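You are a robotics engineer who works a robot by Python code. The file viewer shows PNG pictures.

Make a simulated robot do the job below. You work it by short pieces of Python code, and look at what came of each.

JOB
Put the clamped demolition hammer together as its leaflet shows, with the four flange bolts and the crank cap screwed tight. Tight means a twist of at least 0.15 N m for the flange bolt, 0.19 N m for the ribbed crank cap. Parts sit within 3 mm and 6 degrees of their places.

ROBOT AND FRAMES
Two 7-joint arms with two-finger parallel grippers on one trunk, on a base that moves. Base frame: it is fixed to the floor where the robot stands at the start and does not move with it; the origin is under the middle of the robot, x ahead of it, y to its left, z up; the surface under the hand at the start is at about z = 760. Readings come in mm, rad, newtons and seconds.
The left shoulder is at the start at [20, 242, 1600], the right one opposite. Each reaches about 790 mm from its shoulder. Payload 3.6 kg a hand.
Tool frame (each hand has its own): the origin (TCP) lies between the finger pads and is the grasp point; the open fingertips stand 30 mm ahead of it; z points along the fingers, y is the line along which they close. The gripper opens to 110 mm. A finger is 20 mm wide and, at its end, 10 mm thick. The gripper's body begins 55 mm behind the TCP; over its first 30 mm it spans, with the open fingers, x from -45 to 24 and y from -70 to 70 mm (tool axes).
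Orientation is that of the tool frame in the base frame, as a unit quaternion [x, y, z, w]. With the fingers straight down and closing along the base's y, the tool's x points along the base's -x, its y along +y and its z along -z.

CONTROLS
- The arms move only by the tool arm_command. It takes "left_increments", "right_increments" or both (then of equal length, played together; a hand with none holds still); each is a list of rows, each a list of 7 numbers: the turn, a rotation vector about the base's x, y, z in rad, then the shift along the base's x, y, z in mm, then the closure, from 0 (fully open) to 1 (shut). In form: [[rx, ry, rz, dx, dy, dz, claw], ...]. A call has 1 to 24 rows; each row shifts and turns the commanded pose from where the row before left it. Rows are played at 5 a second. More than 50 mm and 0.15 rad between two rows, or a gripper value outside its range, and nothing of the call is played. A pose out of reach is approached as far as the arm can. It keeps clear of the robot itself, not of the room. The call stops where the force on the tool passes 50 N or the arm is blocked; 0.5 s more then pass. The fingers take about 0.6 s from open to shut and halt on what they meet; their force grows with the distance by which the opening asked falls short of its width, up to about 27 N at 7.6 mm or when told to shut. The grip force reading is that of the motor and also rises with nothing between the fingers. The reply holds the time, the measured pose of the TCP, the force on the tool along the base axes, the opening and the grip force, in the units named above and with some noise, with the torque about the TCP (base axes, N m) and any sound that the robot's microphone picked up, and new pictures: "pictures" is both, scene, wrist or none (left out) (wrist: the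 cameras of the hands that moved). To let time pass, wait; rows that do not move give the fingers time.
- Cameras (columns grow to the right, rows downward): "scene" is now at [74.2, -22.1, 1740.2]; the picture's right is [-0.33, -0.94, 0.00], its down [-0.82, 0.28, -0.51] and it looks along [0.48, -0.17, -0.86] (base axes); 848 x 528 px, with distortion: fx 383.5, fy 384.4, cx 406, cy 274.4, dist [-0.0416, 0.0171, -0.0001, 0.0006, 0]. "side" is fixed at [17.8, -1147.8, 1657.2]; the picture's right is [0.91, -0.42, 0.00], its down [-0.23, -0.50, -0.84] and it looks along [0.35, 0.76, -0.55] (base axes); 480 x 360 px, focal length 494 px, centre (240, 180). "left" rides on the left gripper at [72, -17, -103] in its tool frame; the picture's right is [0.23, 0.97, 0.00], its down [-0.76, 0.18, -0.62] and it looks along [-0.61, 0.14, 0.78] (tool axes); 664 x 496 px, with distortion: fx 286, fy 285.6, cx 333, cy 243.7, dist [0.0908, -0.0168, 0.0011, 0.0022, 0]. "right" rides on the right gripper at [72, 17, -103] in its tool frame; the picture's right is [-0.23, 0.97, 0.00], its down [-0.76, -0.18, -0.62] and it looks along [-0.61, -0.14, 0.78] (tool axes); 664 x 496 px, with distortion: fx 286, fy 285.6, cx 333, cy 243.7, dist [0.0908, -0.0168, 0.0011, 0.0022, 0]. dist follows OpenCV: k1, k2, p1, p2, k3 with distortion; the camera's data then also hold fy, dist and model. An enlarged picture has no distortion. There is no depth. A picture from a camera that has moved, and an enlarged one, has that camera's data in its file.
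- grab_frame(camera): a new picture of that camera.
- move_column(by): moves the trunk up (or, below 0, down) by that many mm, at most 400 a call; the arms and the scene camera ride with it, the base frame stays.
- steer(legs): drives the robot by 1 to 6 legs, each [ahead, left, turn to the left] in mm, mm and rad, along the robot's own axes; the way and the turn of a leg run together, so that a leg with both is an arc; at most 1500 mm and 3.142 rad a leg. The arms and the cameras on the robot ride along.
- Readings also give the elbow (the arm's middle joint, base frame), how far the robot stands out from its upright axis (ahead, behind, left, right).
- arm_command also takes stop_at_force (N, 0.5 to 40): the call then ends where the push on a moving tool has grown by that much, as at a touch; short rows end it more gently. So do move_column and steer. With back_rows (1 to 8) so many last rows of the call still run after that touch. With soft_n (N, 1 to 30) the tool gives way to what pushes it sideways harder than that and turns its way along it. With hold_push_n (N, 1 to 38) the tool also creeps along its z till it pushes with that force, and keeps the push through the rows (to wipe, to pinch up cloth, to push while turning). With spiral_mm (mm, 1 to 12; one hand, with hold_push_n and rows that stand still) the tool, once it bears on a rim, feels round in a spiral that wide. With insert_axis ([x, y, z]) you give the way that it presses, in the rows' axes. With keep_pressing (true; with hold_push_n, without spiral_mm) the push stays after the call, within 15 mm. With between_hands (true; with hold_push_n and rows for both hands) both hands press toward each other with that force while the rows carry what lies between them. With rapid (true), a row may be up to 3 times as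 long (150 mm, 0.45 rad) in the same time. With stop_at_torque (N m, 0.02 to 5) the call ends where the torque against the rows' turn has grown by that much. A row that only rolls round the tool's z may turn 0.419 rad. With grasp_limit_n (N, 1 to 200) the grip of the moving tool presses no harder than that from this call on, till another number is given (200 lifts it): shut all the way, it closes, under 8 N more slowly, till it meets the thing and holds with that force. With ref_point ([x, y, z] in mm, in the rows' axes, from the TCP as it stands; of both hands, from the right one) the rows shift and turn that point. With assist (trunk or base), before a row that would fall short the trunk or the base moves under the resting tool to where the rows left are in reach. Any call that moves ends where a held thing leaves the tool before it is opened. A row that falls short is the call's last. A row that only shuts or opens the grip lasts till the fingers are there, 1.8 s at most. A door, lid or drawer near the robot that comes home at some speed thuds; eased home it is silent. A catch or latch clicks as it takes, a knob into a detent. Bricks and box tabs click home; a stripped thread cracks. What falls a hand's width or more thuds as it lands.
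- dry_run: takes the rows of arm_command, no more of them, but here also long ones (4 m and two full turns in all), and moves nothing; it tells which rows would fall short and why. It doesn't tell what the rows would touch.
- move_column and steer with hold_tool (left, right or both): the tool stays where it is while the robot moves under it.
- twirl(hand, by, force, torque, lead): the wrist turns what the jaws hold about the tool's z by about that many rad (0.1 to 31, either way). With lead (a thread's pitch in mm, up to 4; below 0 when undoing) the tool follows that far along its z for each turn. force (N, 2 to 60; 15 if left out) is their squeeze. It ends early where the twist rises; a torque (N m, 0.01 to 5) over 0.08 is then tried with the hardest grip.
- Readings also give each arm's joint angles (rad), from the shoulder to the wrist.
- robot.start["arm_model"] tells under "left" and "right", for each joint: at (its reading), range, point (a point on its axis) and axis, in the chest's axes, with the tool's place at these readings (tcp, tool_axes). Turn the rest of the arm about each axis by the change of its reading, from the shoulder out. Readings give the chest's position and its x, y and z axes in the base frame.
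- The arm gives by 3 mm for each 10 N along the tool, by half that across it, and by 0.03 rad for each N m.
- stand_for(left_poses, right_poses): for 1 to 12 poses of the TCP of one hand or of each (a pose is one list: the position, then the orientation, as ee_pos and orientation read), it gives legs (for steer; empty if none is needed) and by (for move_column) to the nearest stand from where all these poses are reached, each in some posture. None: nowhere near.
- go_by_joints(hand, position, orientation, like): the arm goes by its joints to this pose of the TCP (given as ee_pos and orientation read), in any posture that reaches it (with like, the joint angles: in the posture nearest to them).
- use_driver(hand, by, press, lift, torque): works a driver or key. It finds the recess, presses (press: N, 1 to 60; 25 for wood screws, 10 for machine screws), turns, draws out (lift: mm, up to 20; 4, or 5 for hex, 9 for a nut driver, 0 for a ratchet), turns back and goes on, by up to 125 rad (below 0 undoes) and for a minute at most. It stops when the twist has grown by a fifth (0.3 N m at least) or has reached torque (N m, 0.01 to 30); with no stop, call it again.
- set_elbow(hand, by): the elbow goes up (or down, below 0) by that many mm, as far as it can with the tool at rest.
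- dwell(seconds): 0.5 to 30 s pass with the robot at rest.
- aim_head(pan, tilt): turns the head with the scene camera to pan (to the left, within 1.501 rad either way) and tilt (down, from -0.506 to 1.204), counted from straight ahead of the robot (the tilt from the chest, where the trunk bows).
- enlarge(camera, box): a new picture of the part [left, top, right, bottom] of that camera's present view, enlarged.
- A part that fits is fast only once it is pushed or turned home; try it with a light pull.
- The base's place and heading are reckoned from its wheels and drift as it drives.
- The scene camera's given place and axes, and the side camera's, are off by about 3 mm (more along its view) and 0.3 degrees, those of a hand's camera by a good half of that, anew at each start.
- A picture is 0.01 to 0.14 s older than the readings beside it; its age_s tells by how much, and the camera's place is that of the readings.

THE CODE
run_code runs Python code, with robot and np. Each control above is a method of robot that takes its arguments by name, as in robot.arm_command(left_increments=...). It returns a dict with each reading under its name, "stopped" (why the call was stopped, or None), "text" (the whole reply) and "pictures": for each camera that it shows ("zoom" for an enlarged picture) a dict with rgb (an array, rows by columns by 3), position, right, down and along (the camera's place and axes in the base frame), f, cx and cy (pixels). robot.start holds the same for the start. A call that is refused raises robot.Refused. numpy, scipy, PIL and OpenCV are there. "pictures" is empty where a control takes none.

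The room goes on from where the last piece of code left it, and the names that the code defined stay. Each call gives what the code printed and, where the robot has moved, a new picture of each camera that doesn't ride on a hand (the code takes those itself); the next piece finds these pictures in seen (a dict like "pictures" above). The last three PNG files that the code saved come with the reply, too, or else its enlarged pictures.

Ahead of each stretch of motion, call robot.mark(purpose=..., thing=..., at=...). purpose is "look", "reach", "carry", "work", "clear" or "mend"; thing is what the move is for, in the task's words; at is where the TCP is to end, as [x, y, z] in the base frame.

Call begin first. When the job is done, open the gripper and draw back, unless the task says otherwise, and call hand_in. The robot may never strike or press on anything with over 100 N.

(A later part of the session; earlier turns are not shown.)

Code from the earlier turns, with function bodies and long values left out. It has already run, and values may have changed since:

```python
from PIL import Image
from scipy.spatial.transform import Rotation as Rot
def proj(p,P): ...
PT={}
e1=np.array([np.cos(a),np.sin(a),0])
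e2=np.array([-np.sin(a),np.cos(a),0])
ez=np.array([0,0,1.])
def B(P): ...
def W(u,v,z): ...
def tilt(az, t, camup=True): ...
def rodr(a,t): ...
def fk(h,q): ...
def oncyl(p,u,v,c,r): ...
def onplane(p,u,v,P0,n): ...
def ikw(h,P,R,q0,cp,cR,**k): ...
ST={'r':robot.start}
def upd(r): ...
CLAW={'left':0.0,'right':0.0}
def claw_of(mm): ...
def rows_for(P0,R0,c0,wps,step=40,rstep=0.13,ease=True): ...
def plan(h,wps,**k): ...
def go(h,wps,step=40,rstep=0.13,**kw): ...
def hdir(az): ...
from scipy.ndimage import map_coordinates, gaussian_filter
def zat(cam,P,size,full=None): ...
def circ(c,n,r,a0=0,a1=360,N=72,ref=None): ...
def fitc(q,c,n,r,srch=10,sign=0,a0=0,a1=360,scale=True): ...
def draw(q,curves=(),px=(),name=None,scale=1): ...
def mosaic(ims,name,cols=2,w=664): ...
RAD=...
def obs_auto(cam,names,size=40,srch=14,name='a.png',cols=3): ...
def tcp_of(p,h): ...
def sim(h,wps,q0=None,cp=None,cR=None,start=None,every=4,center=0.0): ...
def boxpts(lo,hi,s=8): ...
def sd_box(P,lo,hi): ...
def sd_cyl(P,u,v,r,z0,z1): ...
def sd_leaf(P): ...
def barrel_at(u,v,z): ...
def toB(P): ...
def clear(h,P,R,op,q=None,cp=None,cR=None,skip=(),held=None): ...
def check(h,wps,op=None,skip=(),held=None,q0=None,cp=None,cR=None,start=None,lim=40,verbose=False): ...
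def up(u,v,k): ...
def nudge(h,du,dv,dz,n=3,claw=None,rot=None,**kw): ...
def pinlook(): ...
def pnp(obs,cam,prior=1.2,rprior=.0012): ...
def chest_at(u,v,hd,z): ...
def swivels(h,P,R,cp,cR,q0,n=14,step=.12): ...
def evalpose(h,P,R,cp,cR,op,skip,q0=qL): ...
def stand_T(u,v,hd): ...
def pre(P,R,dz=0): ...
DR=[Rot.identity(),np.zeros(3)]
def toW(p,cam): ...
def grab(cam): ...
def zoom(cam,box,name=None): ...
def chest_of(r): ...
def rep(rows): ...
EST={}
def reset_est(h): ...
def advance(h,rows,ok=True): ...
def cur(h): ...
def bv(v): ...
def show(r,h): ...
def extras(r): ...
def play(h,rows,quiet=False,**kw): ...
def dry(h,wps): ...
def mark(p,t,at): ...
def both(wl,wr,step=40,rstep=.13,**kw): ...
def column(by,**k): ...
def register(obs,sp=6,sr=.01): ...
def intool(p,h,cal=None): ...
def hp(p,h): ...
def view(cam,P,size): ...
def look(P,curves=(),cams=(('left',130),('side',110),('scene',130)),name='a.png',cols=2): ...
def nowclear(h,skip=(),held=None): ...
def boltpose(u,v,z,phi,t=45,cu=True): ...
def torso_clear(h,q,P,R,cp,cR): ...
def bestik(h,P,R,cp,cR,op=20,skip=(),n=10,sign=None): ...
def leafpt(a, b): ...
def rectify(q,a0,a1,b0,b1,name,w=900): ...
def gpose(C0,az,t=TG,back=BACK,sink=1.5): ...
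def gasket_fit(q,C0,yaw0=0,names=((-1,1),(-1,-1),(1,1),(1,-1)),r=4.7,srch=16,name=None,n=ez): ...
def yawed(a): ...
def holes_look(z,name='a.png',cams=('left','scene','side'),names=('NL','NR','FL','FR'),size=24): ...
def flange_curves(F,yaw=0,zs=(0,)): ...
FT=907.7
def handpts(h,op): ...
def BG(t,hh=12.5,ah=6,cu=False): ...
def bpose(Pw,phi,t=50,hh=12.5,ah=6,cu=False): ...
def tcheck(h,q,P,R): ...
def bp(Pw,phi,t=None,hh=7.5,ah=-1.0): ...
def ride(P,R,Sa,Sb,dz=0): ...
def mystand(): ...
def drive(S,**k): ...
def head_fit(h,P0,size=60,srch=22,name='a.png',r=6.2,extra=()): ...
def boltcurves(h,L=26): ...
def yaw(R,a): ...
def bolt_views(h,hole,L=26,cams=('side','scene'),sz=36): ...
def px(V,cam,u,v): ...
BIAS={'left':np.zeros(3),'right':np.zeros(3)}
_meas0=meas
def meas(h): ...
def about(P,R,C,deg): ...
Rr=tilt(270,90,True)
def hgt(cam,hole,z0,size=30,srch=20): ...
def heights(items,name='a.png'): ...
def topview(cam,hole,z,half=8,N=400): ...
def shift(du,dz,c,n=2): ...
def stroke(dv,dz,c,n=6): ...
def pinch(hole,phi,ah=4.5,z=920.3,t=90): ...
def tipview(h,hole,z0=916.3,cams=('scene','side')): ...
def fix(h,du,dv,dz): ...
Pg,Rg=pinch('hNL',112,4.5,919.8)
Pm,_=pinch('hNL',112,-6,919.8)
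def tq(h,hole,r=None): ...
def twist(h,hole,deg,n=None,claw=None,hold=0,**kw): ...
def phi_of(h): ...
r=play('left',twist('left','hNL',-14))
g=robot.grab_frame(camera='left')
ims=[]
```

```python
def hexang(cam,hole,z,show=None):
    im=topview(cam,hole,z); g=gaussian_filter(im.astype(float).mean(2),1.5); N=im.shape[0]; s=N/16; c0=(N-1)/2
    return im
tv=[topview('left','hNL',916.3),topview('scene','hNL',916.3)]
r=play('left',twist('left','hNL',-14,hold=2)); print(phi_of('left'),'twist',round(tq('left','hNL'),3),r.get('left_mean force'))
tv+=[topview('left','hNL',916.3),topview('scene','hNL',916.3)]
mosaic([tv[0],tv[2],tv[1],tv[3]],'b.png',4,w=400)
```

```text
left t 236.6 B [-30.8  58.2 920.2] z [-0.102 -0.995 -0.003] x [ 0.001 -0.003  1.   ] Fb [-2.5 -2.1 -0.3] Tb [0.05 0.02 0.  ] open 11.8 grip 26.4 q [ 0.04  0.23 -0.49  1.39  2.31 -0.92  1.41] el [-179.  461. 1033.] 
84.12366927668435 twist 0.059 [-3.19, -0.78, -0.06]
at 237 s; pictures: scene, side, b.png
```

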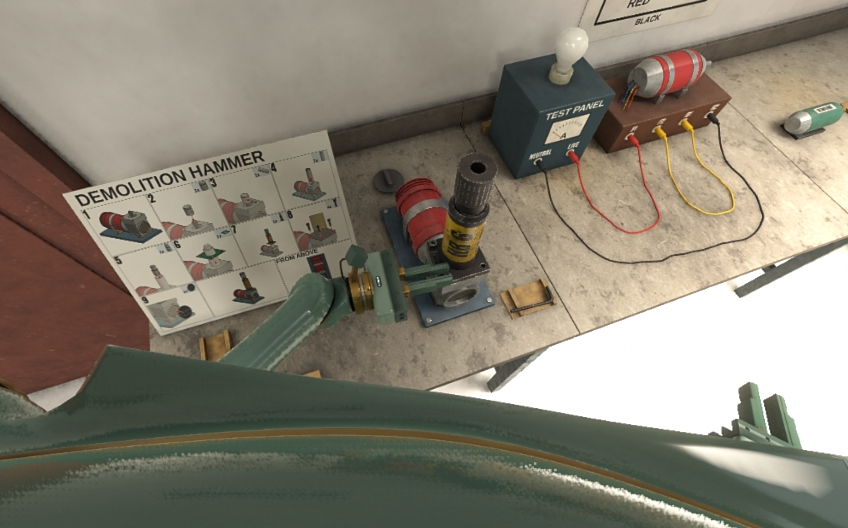

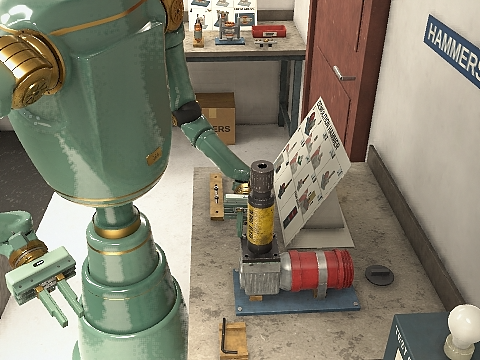

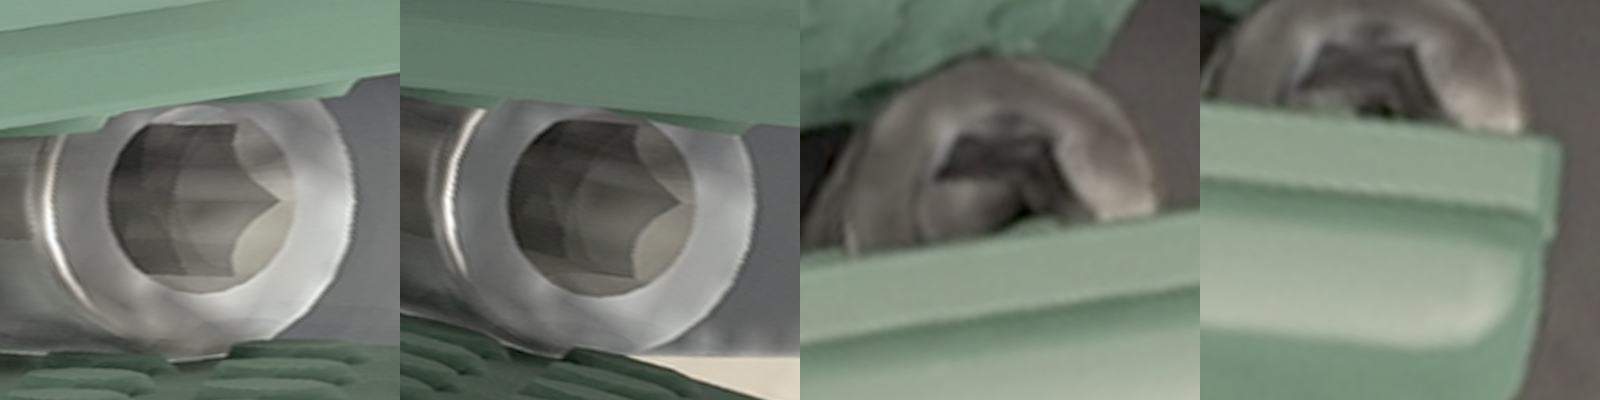

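```python
mark('work','flange bolt',pinch('hNL',90,4.5,919.8)[0])
co=claw_of(16.5)
r=play('left',[[0,0,0,0,0,0,co]]+twist('left','hNL',26,n=4,claw=co)+[[0,0,0,0,0,0,1.0]])
t0=tq('left','hNL'); F0=bv(r['left_wrist_force']); tv=[topview('left','hNL',916.3)]
r=play('left',twist('left','hNL',-25,n=5),stop_at_torque=0.22); print(phi_of('left'),'twist',round(t0,3),round(tq('left','hNL'),3))
tv+=[topview('left','hNL',916.3)]
mosaic(tv,'b.png',2,w=400); print(r['text'][:400])
```

```text
left t 238.8 B [-42.4  56.7 920.5] z [ 0.343 -0.939 -0.002] x [ 0.    -0.002  1.   ] Fb [-3.5  0.  -0.1] Tb [ 0.01  0.04 -0.08] open 12.0 grip 27.4 q [-0.24 -0.03 -0.31  1.54  2.18 -0.59  1.07] el [-286.  431. 1032.] 
left t 240.2 B [-31.7  58.4 920.7] z [-0.084 -0.996 -0.   ] x [-0. -0.  1.] Fb [-1.2 -1.9  1.7] Tb [-0.06  0.03 -0.01] open 10.8 grip 27.2 q [ 0.03  0.22 -0.48  1.4   2.32 -0.91  1.38] el [-179.  458. 1031.] 
85.19714962374121 twist 0.001 0.018
t: 240.2
left_ee_pos: [419.3, -312.5, 921.7]
left_orientation: [0.373, -0.599, 0.374, 0.602]
left_wrist_force: [-1.8, -1.3, 1.7]
left_ft_torque: [-0.05, 0.05, -0.01]
left_opening: 10.8
left_finger_force: 27.2
left_joint angles: [0.026, 0.22, -0.483, 1.395, 2.32, -0.909, 1.384]
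left_elbow: [428.8, 114.9, 1031.0]
right_ee_pos: [-5.4, -468.0, 995.6]
right_orientation: [0.671, -0.471, 0.47, 0.327]
rig
at 240 s; pictures: scene, side, b.png
```

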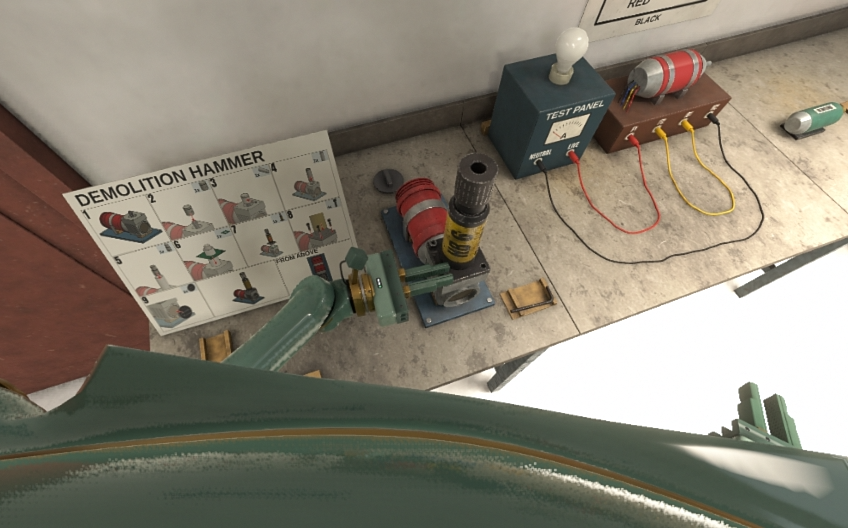

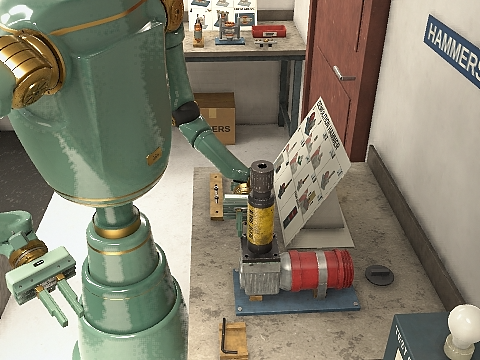

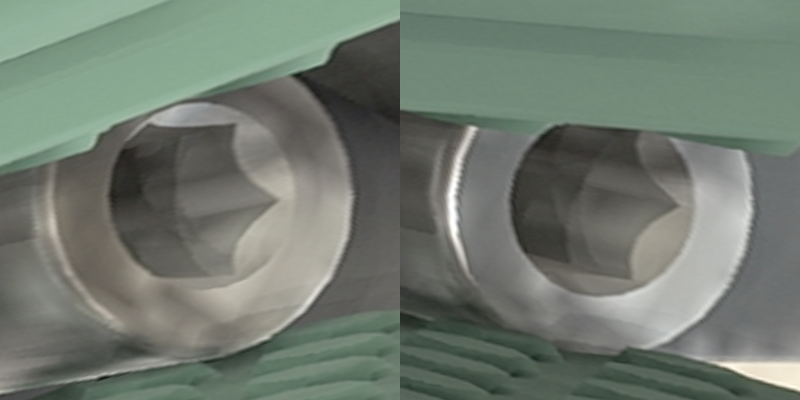

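```python
mark('work','flange bolt',pinch('hNL',90,4.5,919.4)[0])
back=twist('left','hNL',26,n=4,claw=co)
for w in back: w[3:6]=list(map(float,np.array(w[3:6])+(-0.4*e1-1.3*ez)/4))
r=play('left',[[0,0,0,0,0,0,co]]+back+[[0,0,0,0,0,0,1.0]])
t0=tq('left','hNL'); tv=[topview('left','hNL',916.3)]
r=play('left',twist('left','hNL',-25,n=7),stop_at_torque=0.12); print(phi_of('left'),'twist',round(t0,3),round(tq('left','hNL'),3))
tv+=[topview('left','hNL',916.3)]
mosaic(tv,'b.png',2,w=400); T=tipview('left','hNL')
```

```text
left t 242.3 B [-43.4  56.4 919.4] z [ 0.361 -0.933 -0.001] x [-0.    -0.001  1.   ] Fb [-1.  -0.6  1.2] Tb [-0.01 -0.   -0.06] open 12.2 grip 27.1 q [-0.25 -0.04 -0.31  1.54  2.19 -0.58  1.05] el [-292.  426. 1034.] 
left t 244.3 B [-32.4  58.6 919.5] z [-0.067 -0.998 -0.001] x [-0.001 -0.001  1.   ] Fb [-3.2 -0.7  2.1] Tb [-0.05 -0.02  0.  ] open 11.5 grip 26.8 q [ 0.02  0.22 -0.48  1.39  2.32 -0.9   1.37] el [-185.  456. 1030.] 
86.15138124098337 twist -0.029 0.08
head seen [-34.1  32.9 916.3] in tool [-3.2 -0.  25.8] rms 0.48
at 244 s; pictures: scene, side, b.png, a.png
```

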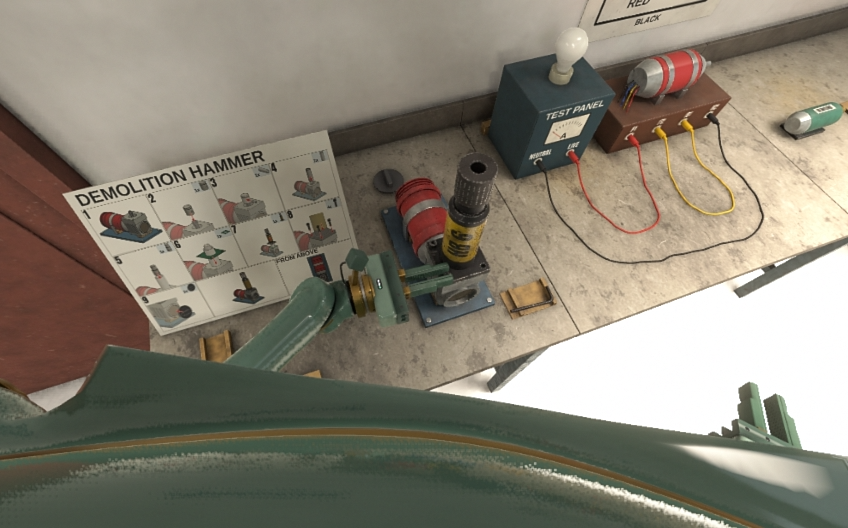

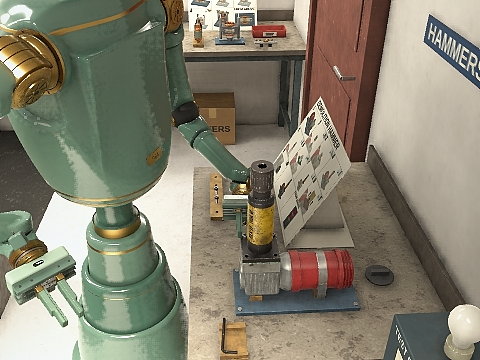

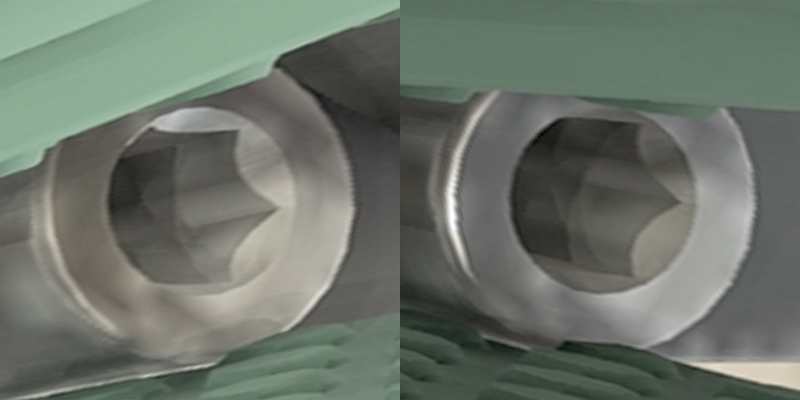

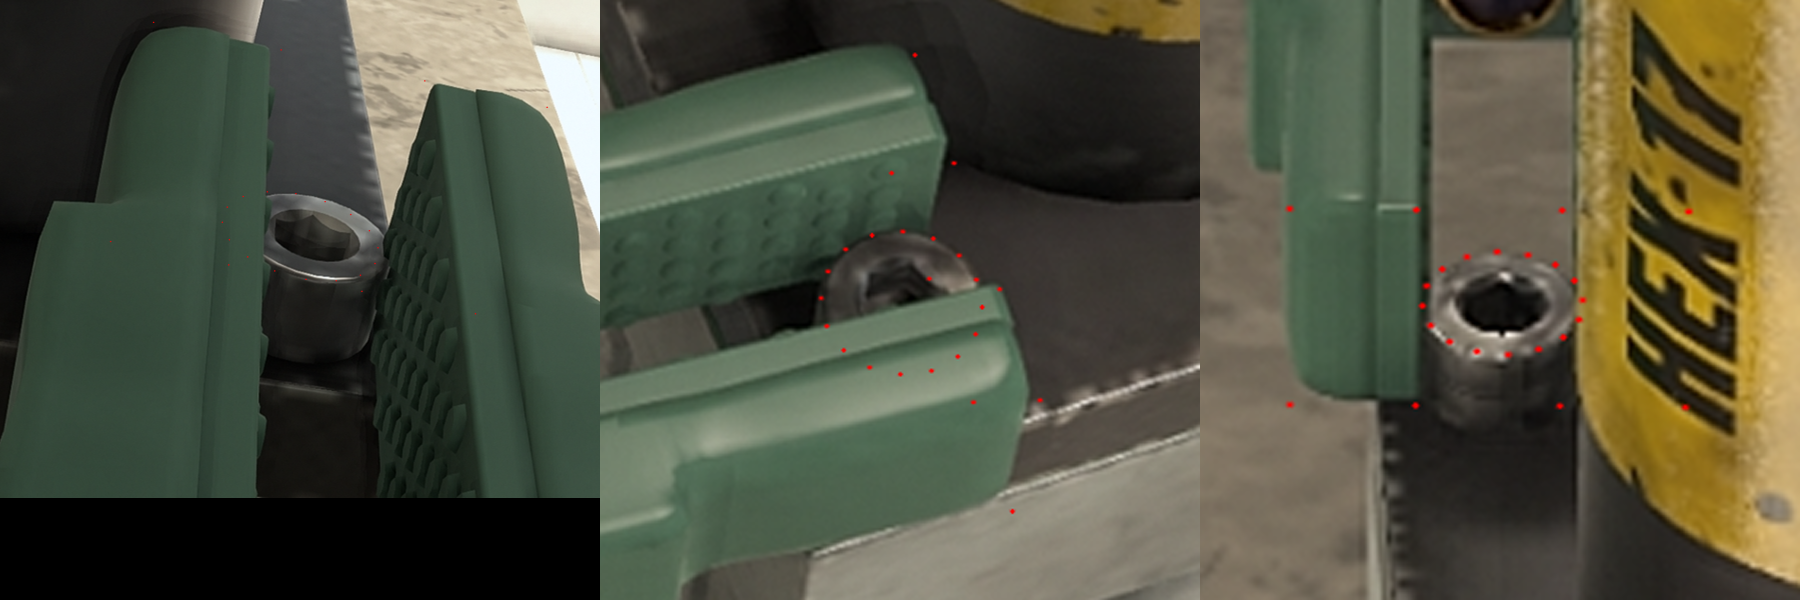

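```python
mark('work','flange bolt',pinch('hNL',86,4.5,919.4)[0])
tv=[topview('left','hNL',916.3)]
back=twist('left','hNL',26,n=4,claw=co)
for w in back: w[3:6]=list(map(float,np.array(w[3:6])+(-0.2*e1-0.3*e2)/4))
r=play('left',[[0,0,0,0,0,0,co]]+back+[[0,0,0,0,0,0,1.0]])
t0=tq('left','hNL')
r=play('left',twist('left','hNL',-26,n=2,hold=1),stop_at_torque=0.2,rapid=True); print(phi_of('left'),'twist',round(t0,3),round(tq('left','hNL'),3))
tv+=[topview('left','hNL',916.3)]
mosaic(tv,'b.png',2,w=400)
```

```text
left t 246.4 B [-43.8  56.3 919.3] z [ 0.378 -0.926 -0.002] x [-0.001 -0.003  1.   ] Fb [-1.9  0.3 -0.6] Tb [ 0.02  0.05 -0.04] open 12.1 grip 26.9 q [-0.26 -0.06 -0.3   1.54  2.19 -0.57  1.02] el [-298.  424. 1033.] 
left t 247.5 B [-32.4  58.3 919.1] z [-0.067 -0.998 -0.002] x [-0.002 -0.002  1.   ] Fb [-1.5 -1.3  0. ] Tb [ 0.02  0.03 -0.01] open 11.4 grip 27.1 q [ 0.02  0.22 -0.49  1.39  2.32 -0.89  1.37] el [-181.  455. 1034.] 
86.15895308921057 twist -0.001 0.027
at 247 s; pictures: scene, side, b.png
```

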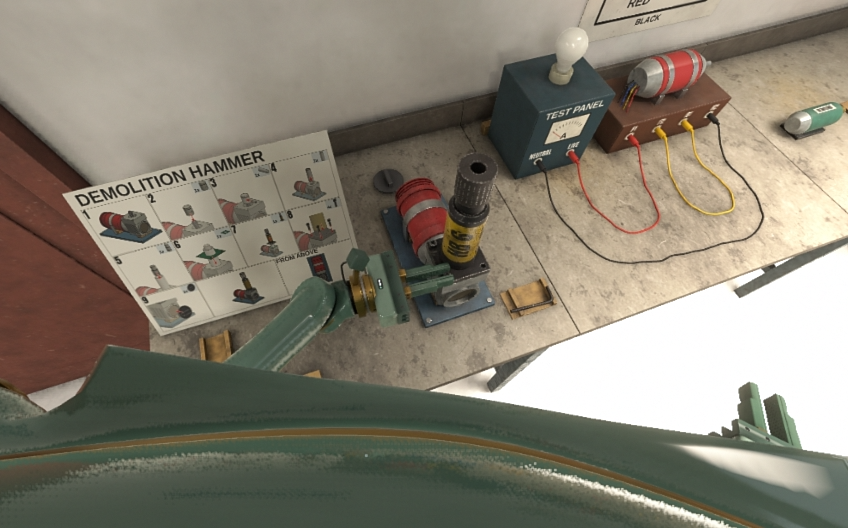

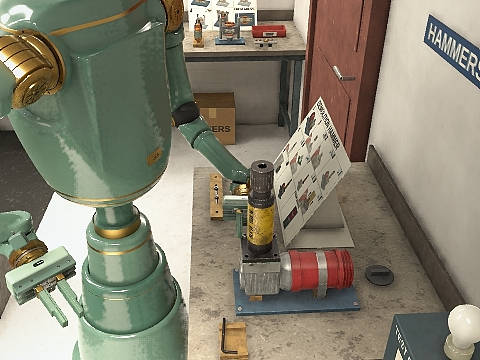

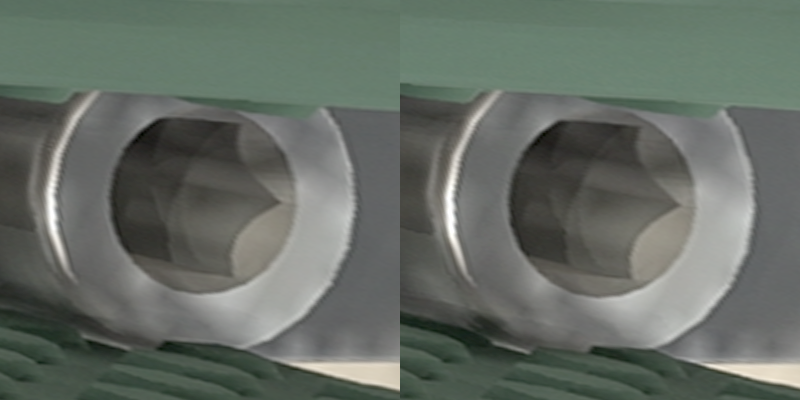

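```python
mark('work','flange bolt',W(-5,48,920))
r=play('left',[[0,0,0,0,0,0,claw_of(17)]],quiet=True)
c=claw_of(81)
r=go('left',[(W(-31,77,920.6),Rr,claw_of(19),2),(W(0,79,920.6),Rr,c,4),(W(0,48,920.2),Rr,c,3)],step=15)
tvF=[topview('scene','hFL',916.2),topview('left','hFL',916.2)]
r=play('left',shift(-7.5,0,c,3)+[[0,0,0,0,0,0,c]]*2); print(bv(r['left_mean force']))
tvF+=[topview('scene','hFL',916.2),topview('left','hFL',916.2)]
mosaic(tvF,'b.png',4,w=400); T=tipview('left','hFL')
```

```text
left t 250.6 B [ -0.3  48.1 920.2] z [-0.001 -1.     0.001] x [0.    0.001 1.   ] Fb [-1.4  0.5 -0.4] Tb [-0.    0.03 -0.04] open 80.8 grip 1.0 q [ 0.08  0.18 -0.45  1.32  2.33 -0.87  1.35] el [-173.  439. 1032.] 
left t 251.6 B [ -6.7  48.1 920.1] z [ 0.001 -1.     0.002] x [0.001 0.002 1.   ] Fb [ 8.  -1.6 -3. ] Tb [0.04 0.07 0.05] open 82.1 grip 3.4 q [ 0.06  0.18 -0.45  1.34  2.32 -0.85  1.35] el [-179.  443. 1033.] 
[ 7.903 -1.886 -2.95 ]
head seen [ 30.8  33.2 916.3] in tool [ -3.8 -37.5  14.9] rms 1.25
at 252 s; pictures: scene, side, b.png, a.png
```

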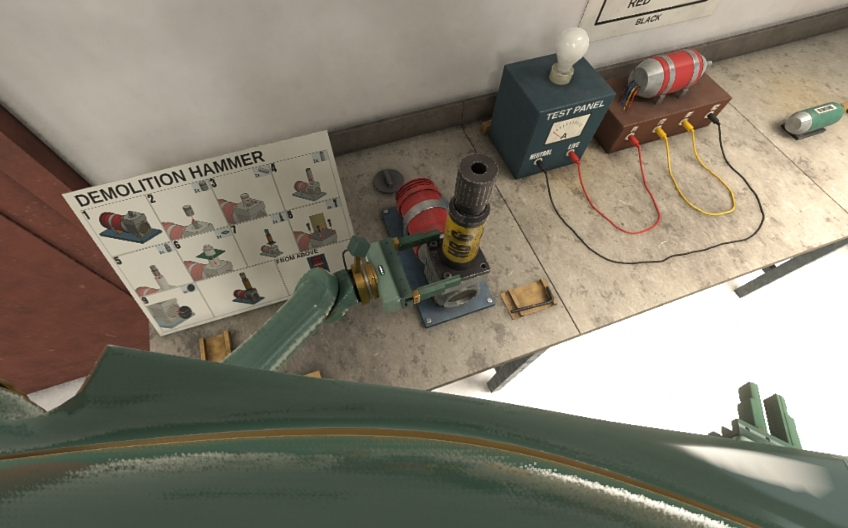

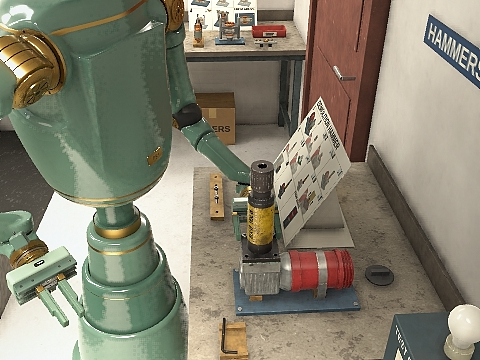

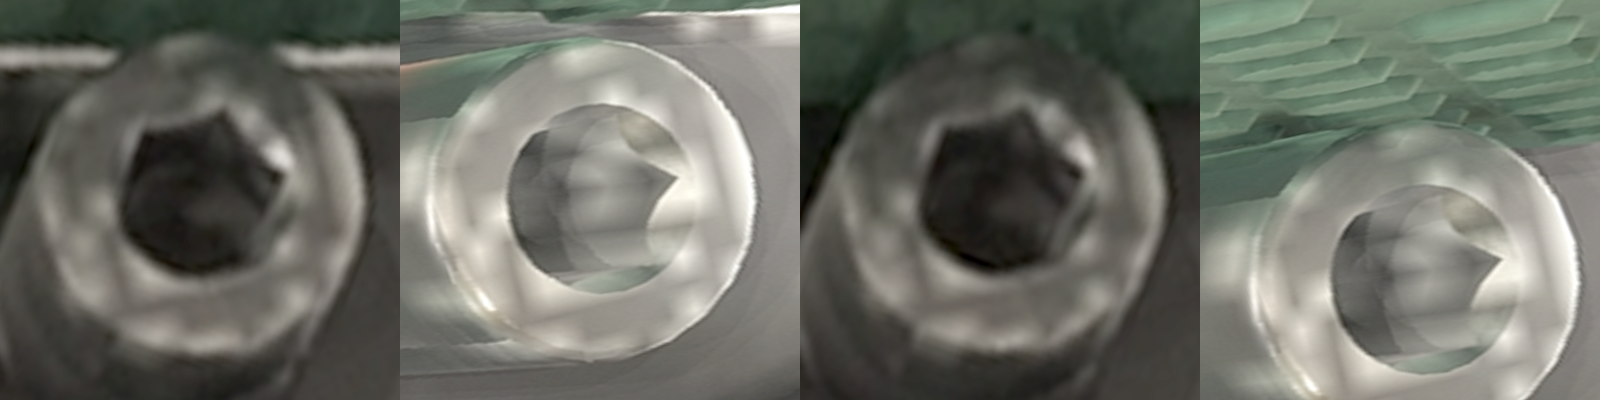

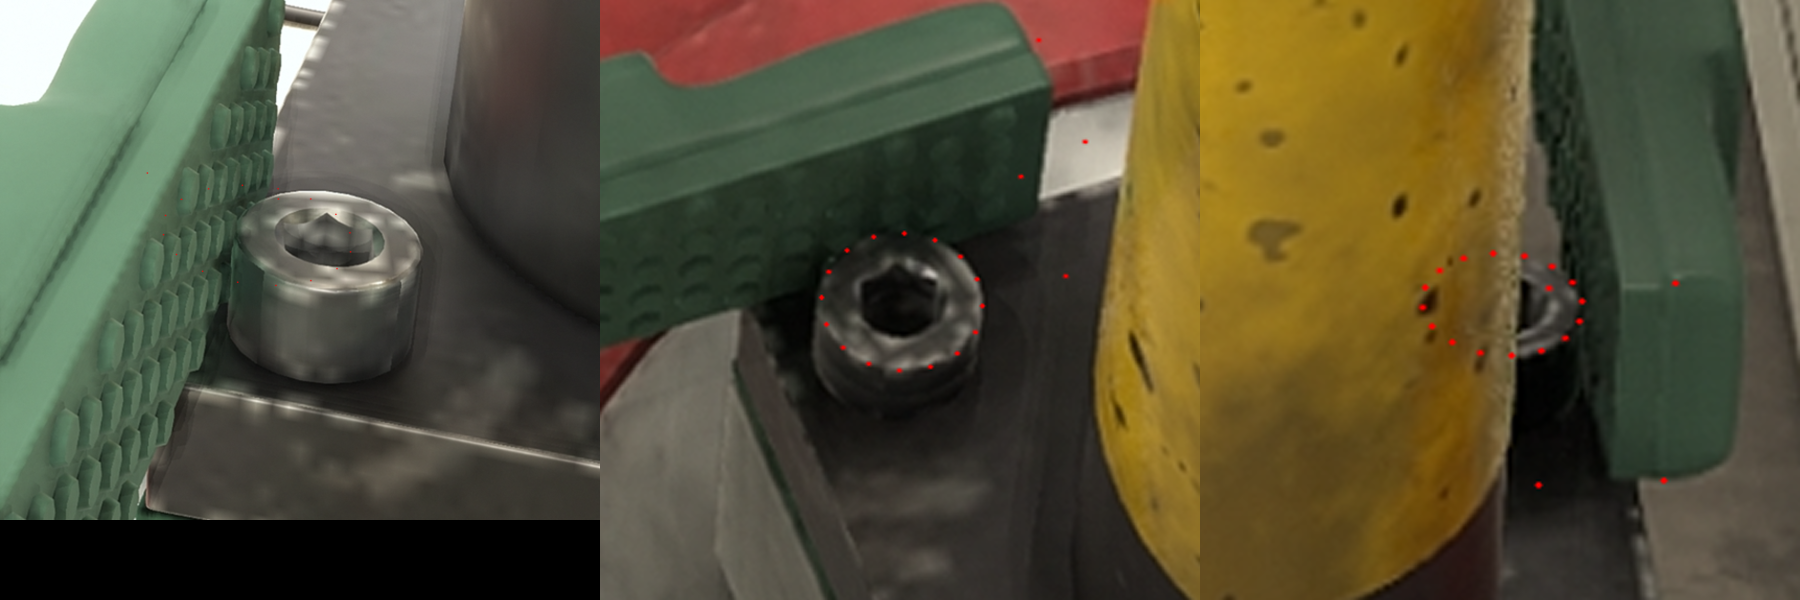

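```python
z0r=[[0,0,0,0,0,0,c]]
r=play('left',shift(-7,-0.8,c,2)+z0r*2); print(bv(r['left_mean force']))
tvF=[topview('scene','hFL',916.2)]
r=play('left',stroke(-10,0,c,2)); 
tvF+=[topview('scene','hFL',916.2)]
mosaic(tvF,'b.png',2,w=400); T=tipview('left','hFL')
```

```text
est off by [ 8.431 -3.201  0.694]
left t 252.5 B [ -4.7  48.2 920. ] z [ 0.018 -1.     0.006] x [0.003 0.006 1.   ] Fb [20.1 -4.8 -1.2] Tb [ 0.03 -0.08  0.06] open 84.4 grip 9.9 q [ 0.05  0.18 -0.45  1.35  2.31 -0.84  1.34] el [-181.  442. 1030.] 
[19.55  -4.636 -1.91 ]
est off by [ 2.729  4.754 -0.9  ]
left t 253.3 B [ -3.9  43.6 919.1] z [ 0.031 -1.     0.003] x [-0.002  0.003  1.   ] Fb [17.3  8.3  0.6] Tb [ 0.05 -0.19  0.52] open 83.9 grip 8.9 q [ 0.05  0.16 -0.45  1.34  2.3  -0.82  1.33] el [-182.  440. 1033.] 
head seen [ 32.6  32.7 916.3] in tool [ -2.9 -36.1  12. ] rms 1.23
at 253 s; pictures: scene, side, b.png, a.png
```

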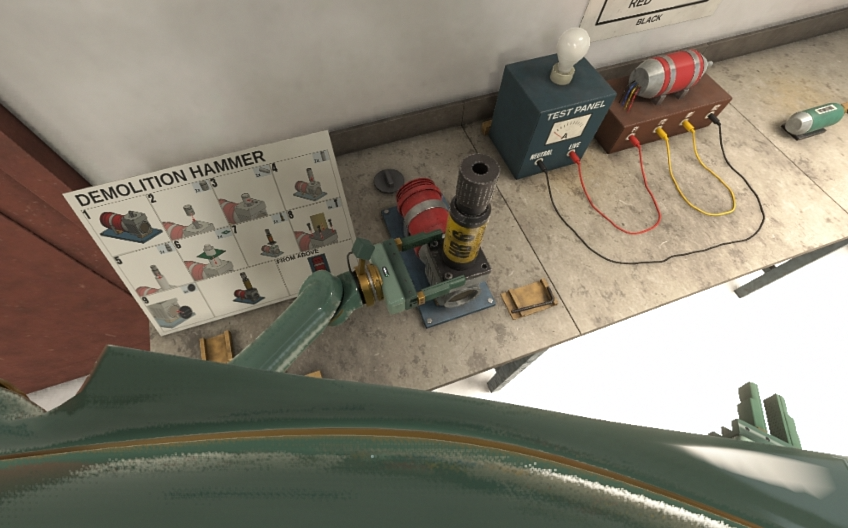

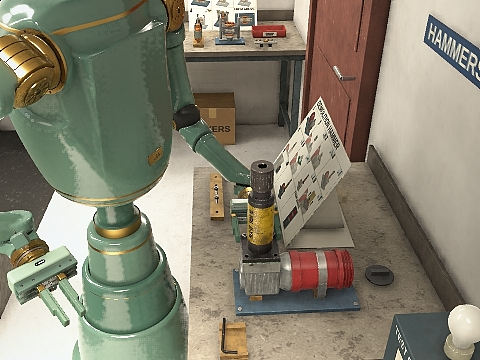

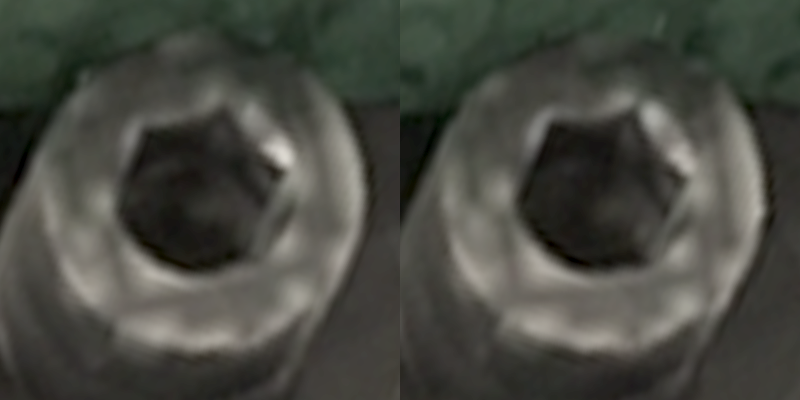

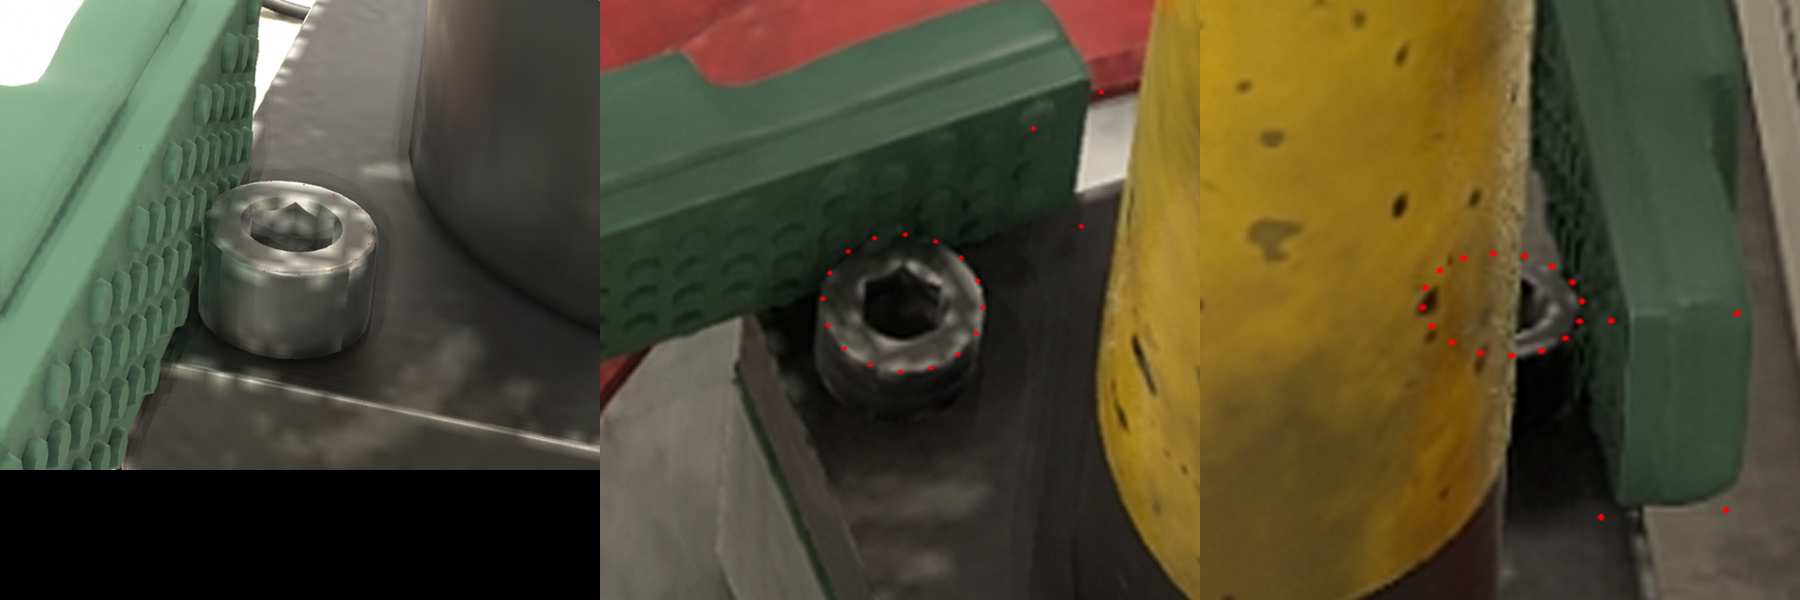

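```python
r=play('left',[[0,0,0,*map(float,-3.5*e1-4*e2),c]]*2+stroke(-10,0,c,2))
tvF+=[topview('scene','hFL',916.2)]
mosaic(tvF,'b.png',3,w=400); T=tipview('left','hFL')
```

```text
est off by [5.674 0.596 0.431]
left t 254.6 B [ -5.8  28.3 919.5] z [ 0.033 -0.999 -0.001] x [-0.004 -0.001  1.   ] Fb [29.1 10.5 -1.3] Tb [ 0.17 -0.24  0.3 ] open 86.5 grip 15.0 q [ 0.08  0.13 -0.46  1.32  2.27 -0.8   1.32] el [-182.  425. 1030.] 
head seen [ 31.2  33.1 916.3] in tool [ -3.4 -37.1  -3.6] rms 1.55
at 255 s; pictures: scene, side, b.png, a.png
```

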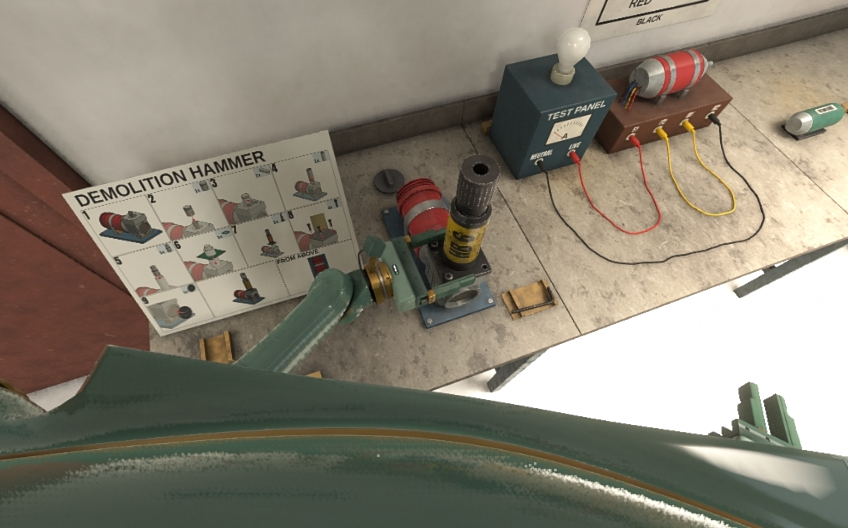

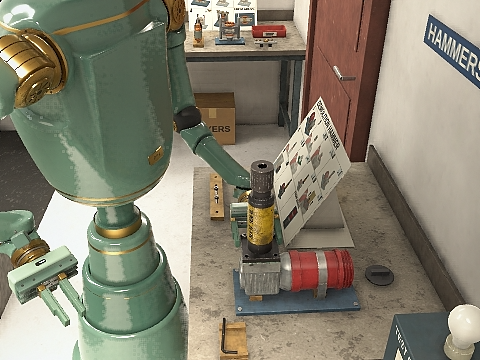

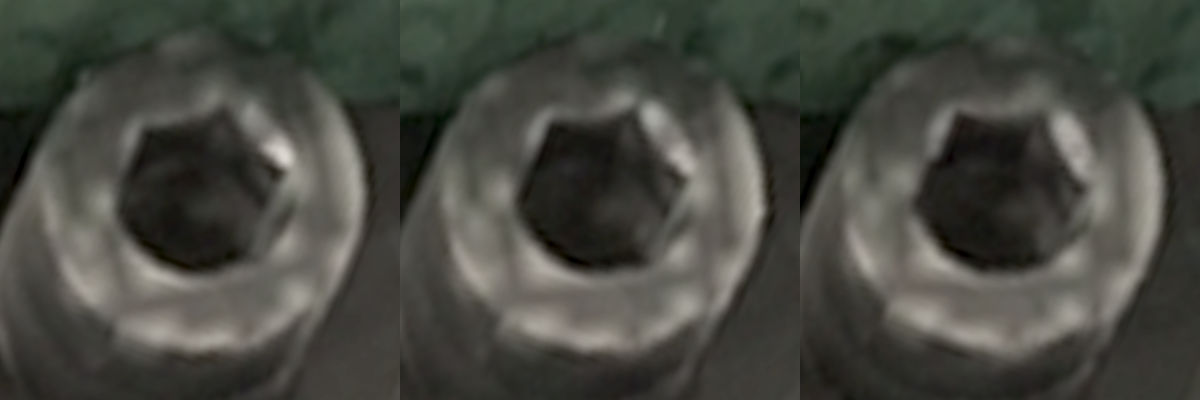

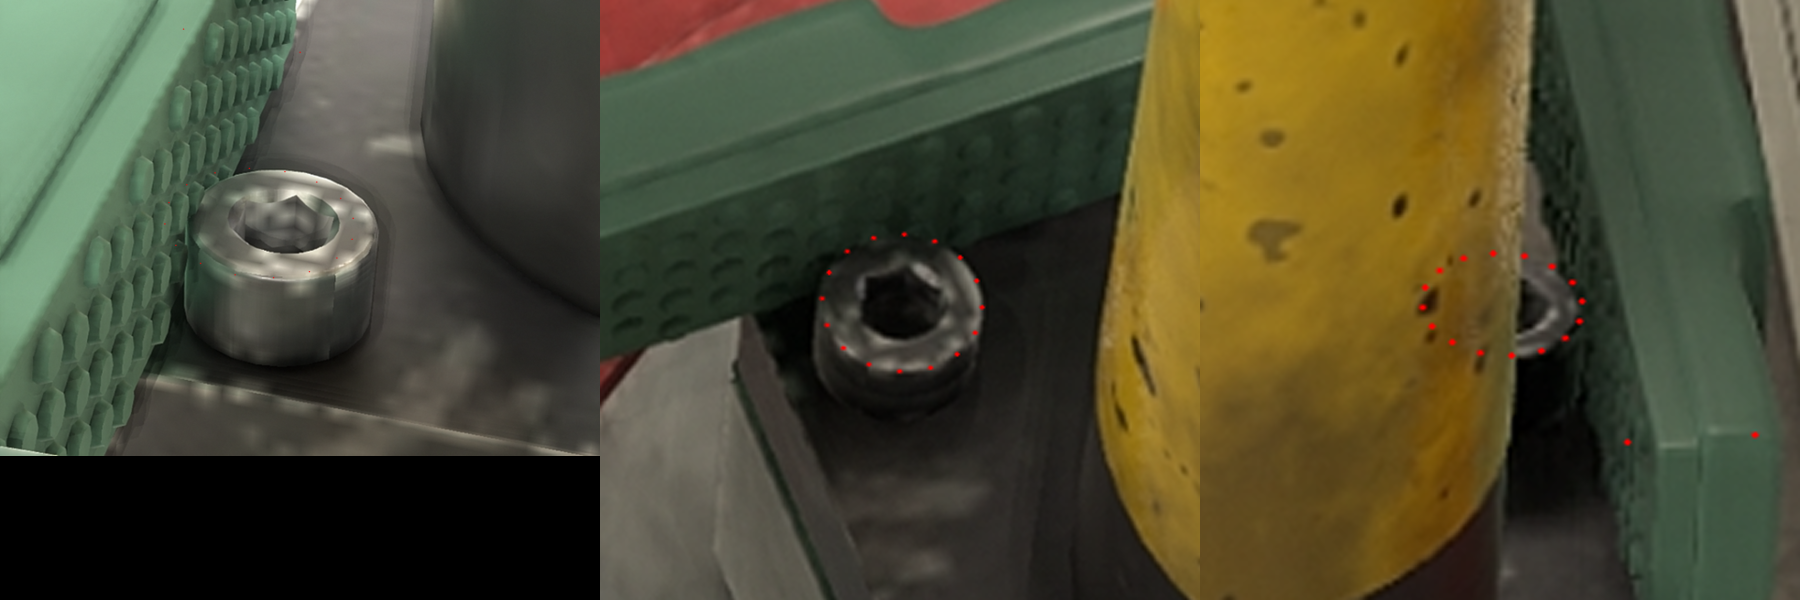

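```python
for i in range(2):
    r=upd(robot.dwell(seconds=0.5)); print(r['t'],bv(r['left_wrist_force']),bv(r['left_mean force']),bv(r['left_ft_torque']),B(r['left_ee_pos']))
z=zoom('scene',[495,265,565,325],'a.png'); z=zoom('side',[205,305,265,360],'b.png')
```

```text
255.1 [29.191 10.473 -1.4  ] [28.964 11.244 -0.58 ] [ 0.104 -0.238  0.33 ] [ -5.5  27.  920.9]
255.6 [29.604 11.065 -0.7  ] [28.833 10.784 -0.71 ] [ 0.095 -0.188  0.29 ] [ -5.5  27.  920.9]
at 256 s; pictures: scene, side, a.png, b.png
```

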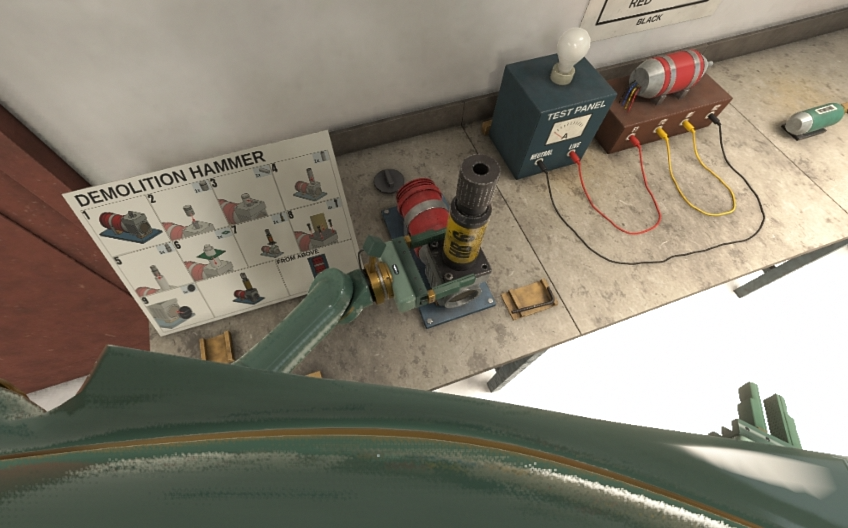

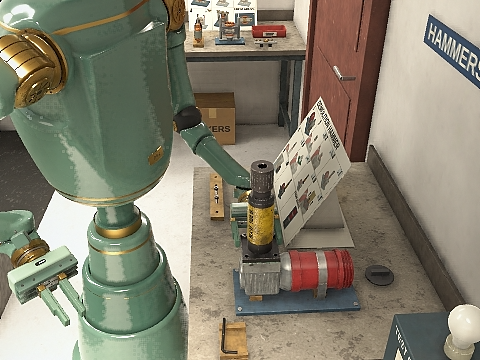

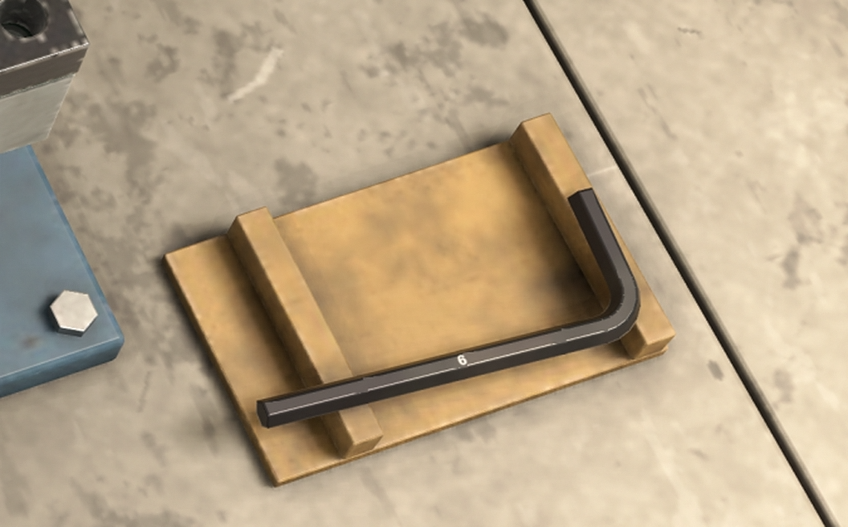

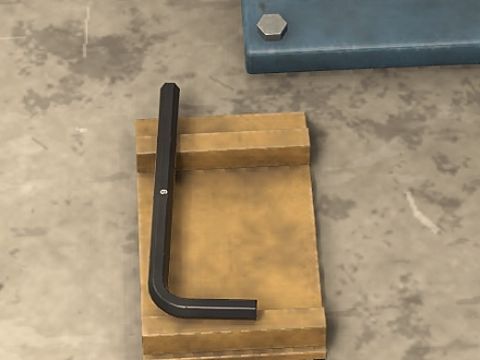

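```python
print(mystand())
mark('clear','flange bolt',W(0,110,950))
r=play('left',shift(21.5,1.0,claw_of(86),3),quiet=True); reset_est('left'); show(r,'left')
PL=W(-10,440,1000); RL=tilt(320,70)
wps=[(W(0,85,925),Rr,claw_of(86)),(W(-10,160,965),tilt(280,80),claw_of(60)),(PL,RL,claw_of(20))]
check('left',wps,verbose=True); dry('left',wps)
```

```text
(np.float64(-370.2), np.float64(217.3), np.float64(-27.767817017292806))
est off by [-16.963  -2.282   0.459]
left t 256.6 B [  0.7  20.  921. ] z [ 0.002 -1.    -0.001] x [-0.    -0.001  1.   ] Fb [ 0.6  0.2 -0.4] Tb [ 0.02 -0.   -0.02] open 86.4 grip 0.0 q [ 0.13  0.12 -0.47  1.26  2.29 -0.84  1.34] el [-167.  415. 1032.] 
0 [  0.5  39.6 922.2] [ 0.09  0.17 -0.47  1.32  2.3  -0.84  1.36] el [-172.  436. 1031.] 
4 [ -3.9 114.1 940.5] [-0.1   0.37 -0.43  1.64  2.23 -0.7   1.47] el [-191.  516. 1043.] 
8 [-10.  186.1 968.3] [-0.31  0.62 -0.4   1.98  2.01 -0.33  1.63] el [-204.  601. 1086.] 
12 [-10.  264.3 978. ] [-0.62  0.63 -0.15  2.12  2.06 -0.25  1.55] el [-262.  640. 1122.] 
16 [-10.  342.4 987.8] [-0.89  0.52  0.13  2.2   2.15 -0.28  1.5 ] el [-328.  651. 1157.] 
20 [-10.  420.5 997.6] [-1.06  0.39  0.36  2.23  2.24 -0.32  1.49] el [-381.  643. 1188.] 
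ik err 0.000 q [-1.09  0.36  0.41  2.23  2.26 -0.33  1.5 ]
   ('fing', 'barrel') (3.0, [0.0, 40.0, 922.0])
   ('fing', 'house') (17.7, [0.0, 40.0, 922.0])
   ('fing', 'motor') (29.8, [0.0, 40.0, 922.0])
4 every row is in reach
at 257 s; pictures: scene, side
```

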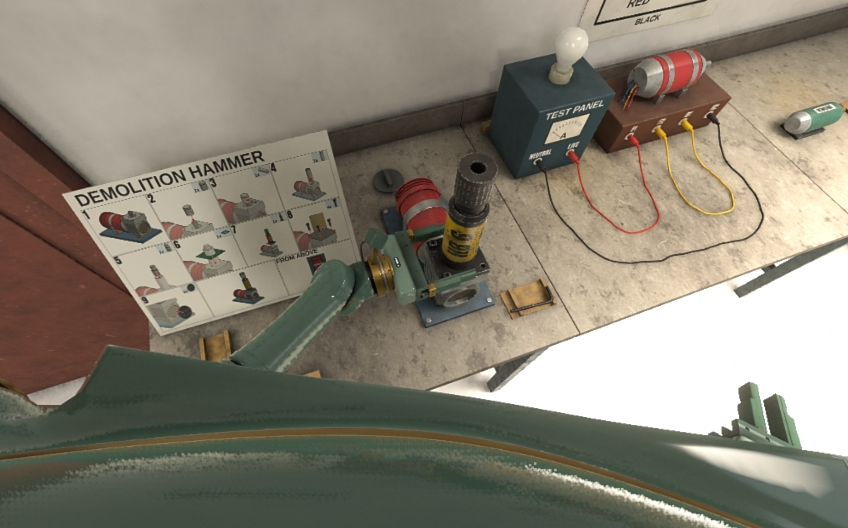

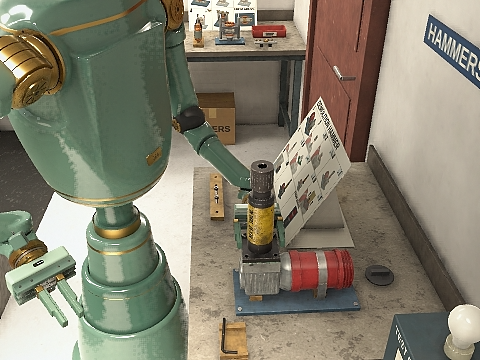

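```python
Kc=W(-92,-141,775)
qs=view('scene',Kc,62); qd=view('side',Kc,75)
S=2
Image.fromarray(draw(qs,scale=S)).save('a.png'); Image.fromarray(draw(qd,scale=3)).save('b.png')
print(qs['rgb'].shape,qd['rgb'].shape, B(qs['position']),B(qd['position']))
print(PT.keys(), RAD)
```

```text
(527, 848, 3) (360, 480, 3) [-281.4  188.4 1481.7] [ -99.7 -867.1 1658.9]
dict_keys(['FL', 'FR', 'NL', 'NR', 'b1', 'b2', 'b3', 'b4', 'boltL', 'boltR', 'btop', 'eye', 'fl1', 'fl2', 'fl3', 'gFL', 'gFR', 'gNL', 'gNR', 'keynum', 'pin', 'pist', 'fl4', 'hNL', 'hFL', 'hFR', 'hNR']) {'NL': 4.25, 'NR': 4.25, 'FL': 4.25, 'FR': 4.25, 'fl1': 4.4, 'fl2': 4.4, 'fl3': 4.4, 'fl4': 4.4, 'gNL': 4.4, 'gNR': 4.4, 'gFL': 4.4, 'gFR': 4.4, 'pist': 13.3, 'boltL': 5.3, 'boltR': 5.3, 'b1': 6.2, 'b2': 6.2, 'b3': 6.2, 'b4': 6.2, 'hNL': 4.5, 'hFL': 4.5, 'hFR': 4.5, 'hNR': 4.5}
at 257 s; pictures: a.png, b.png
```

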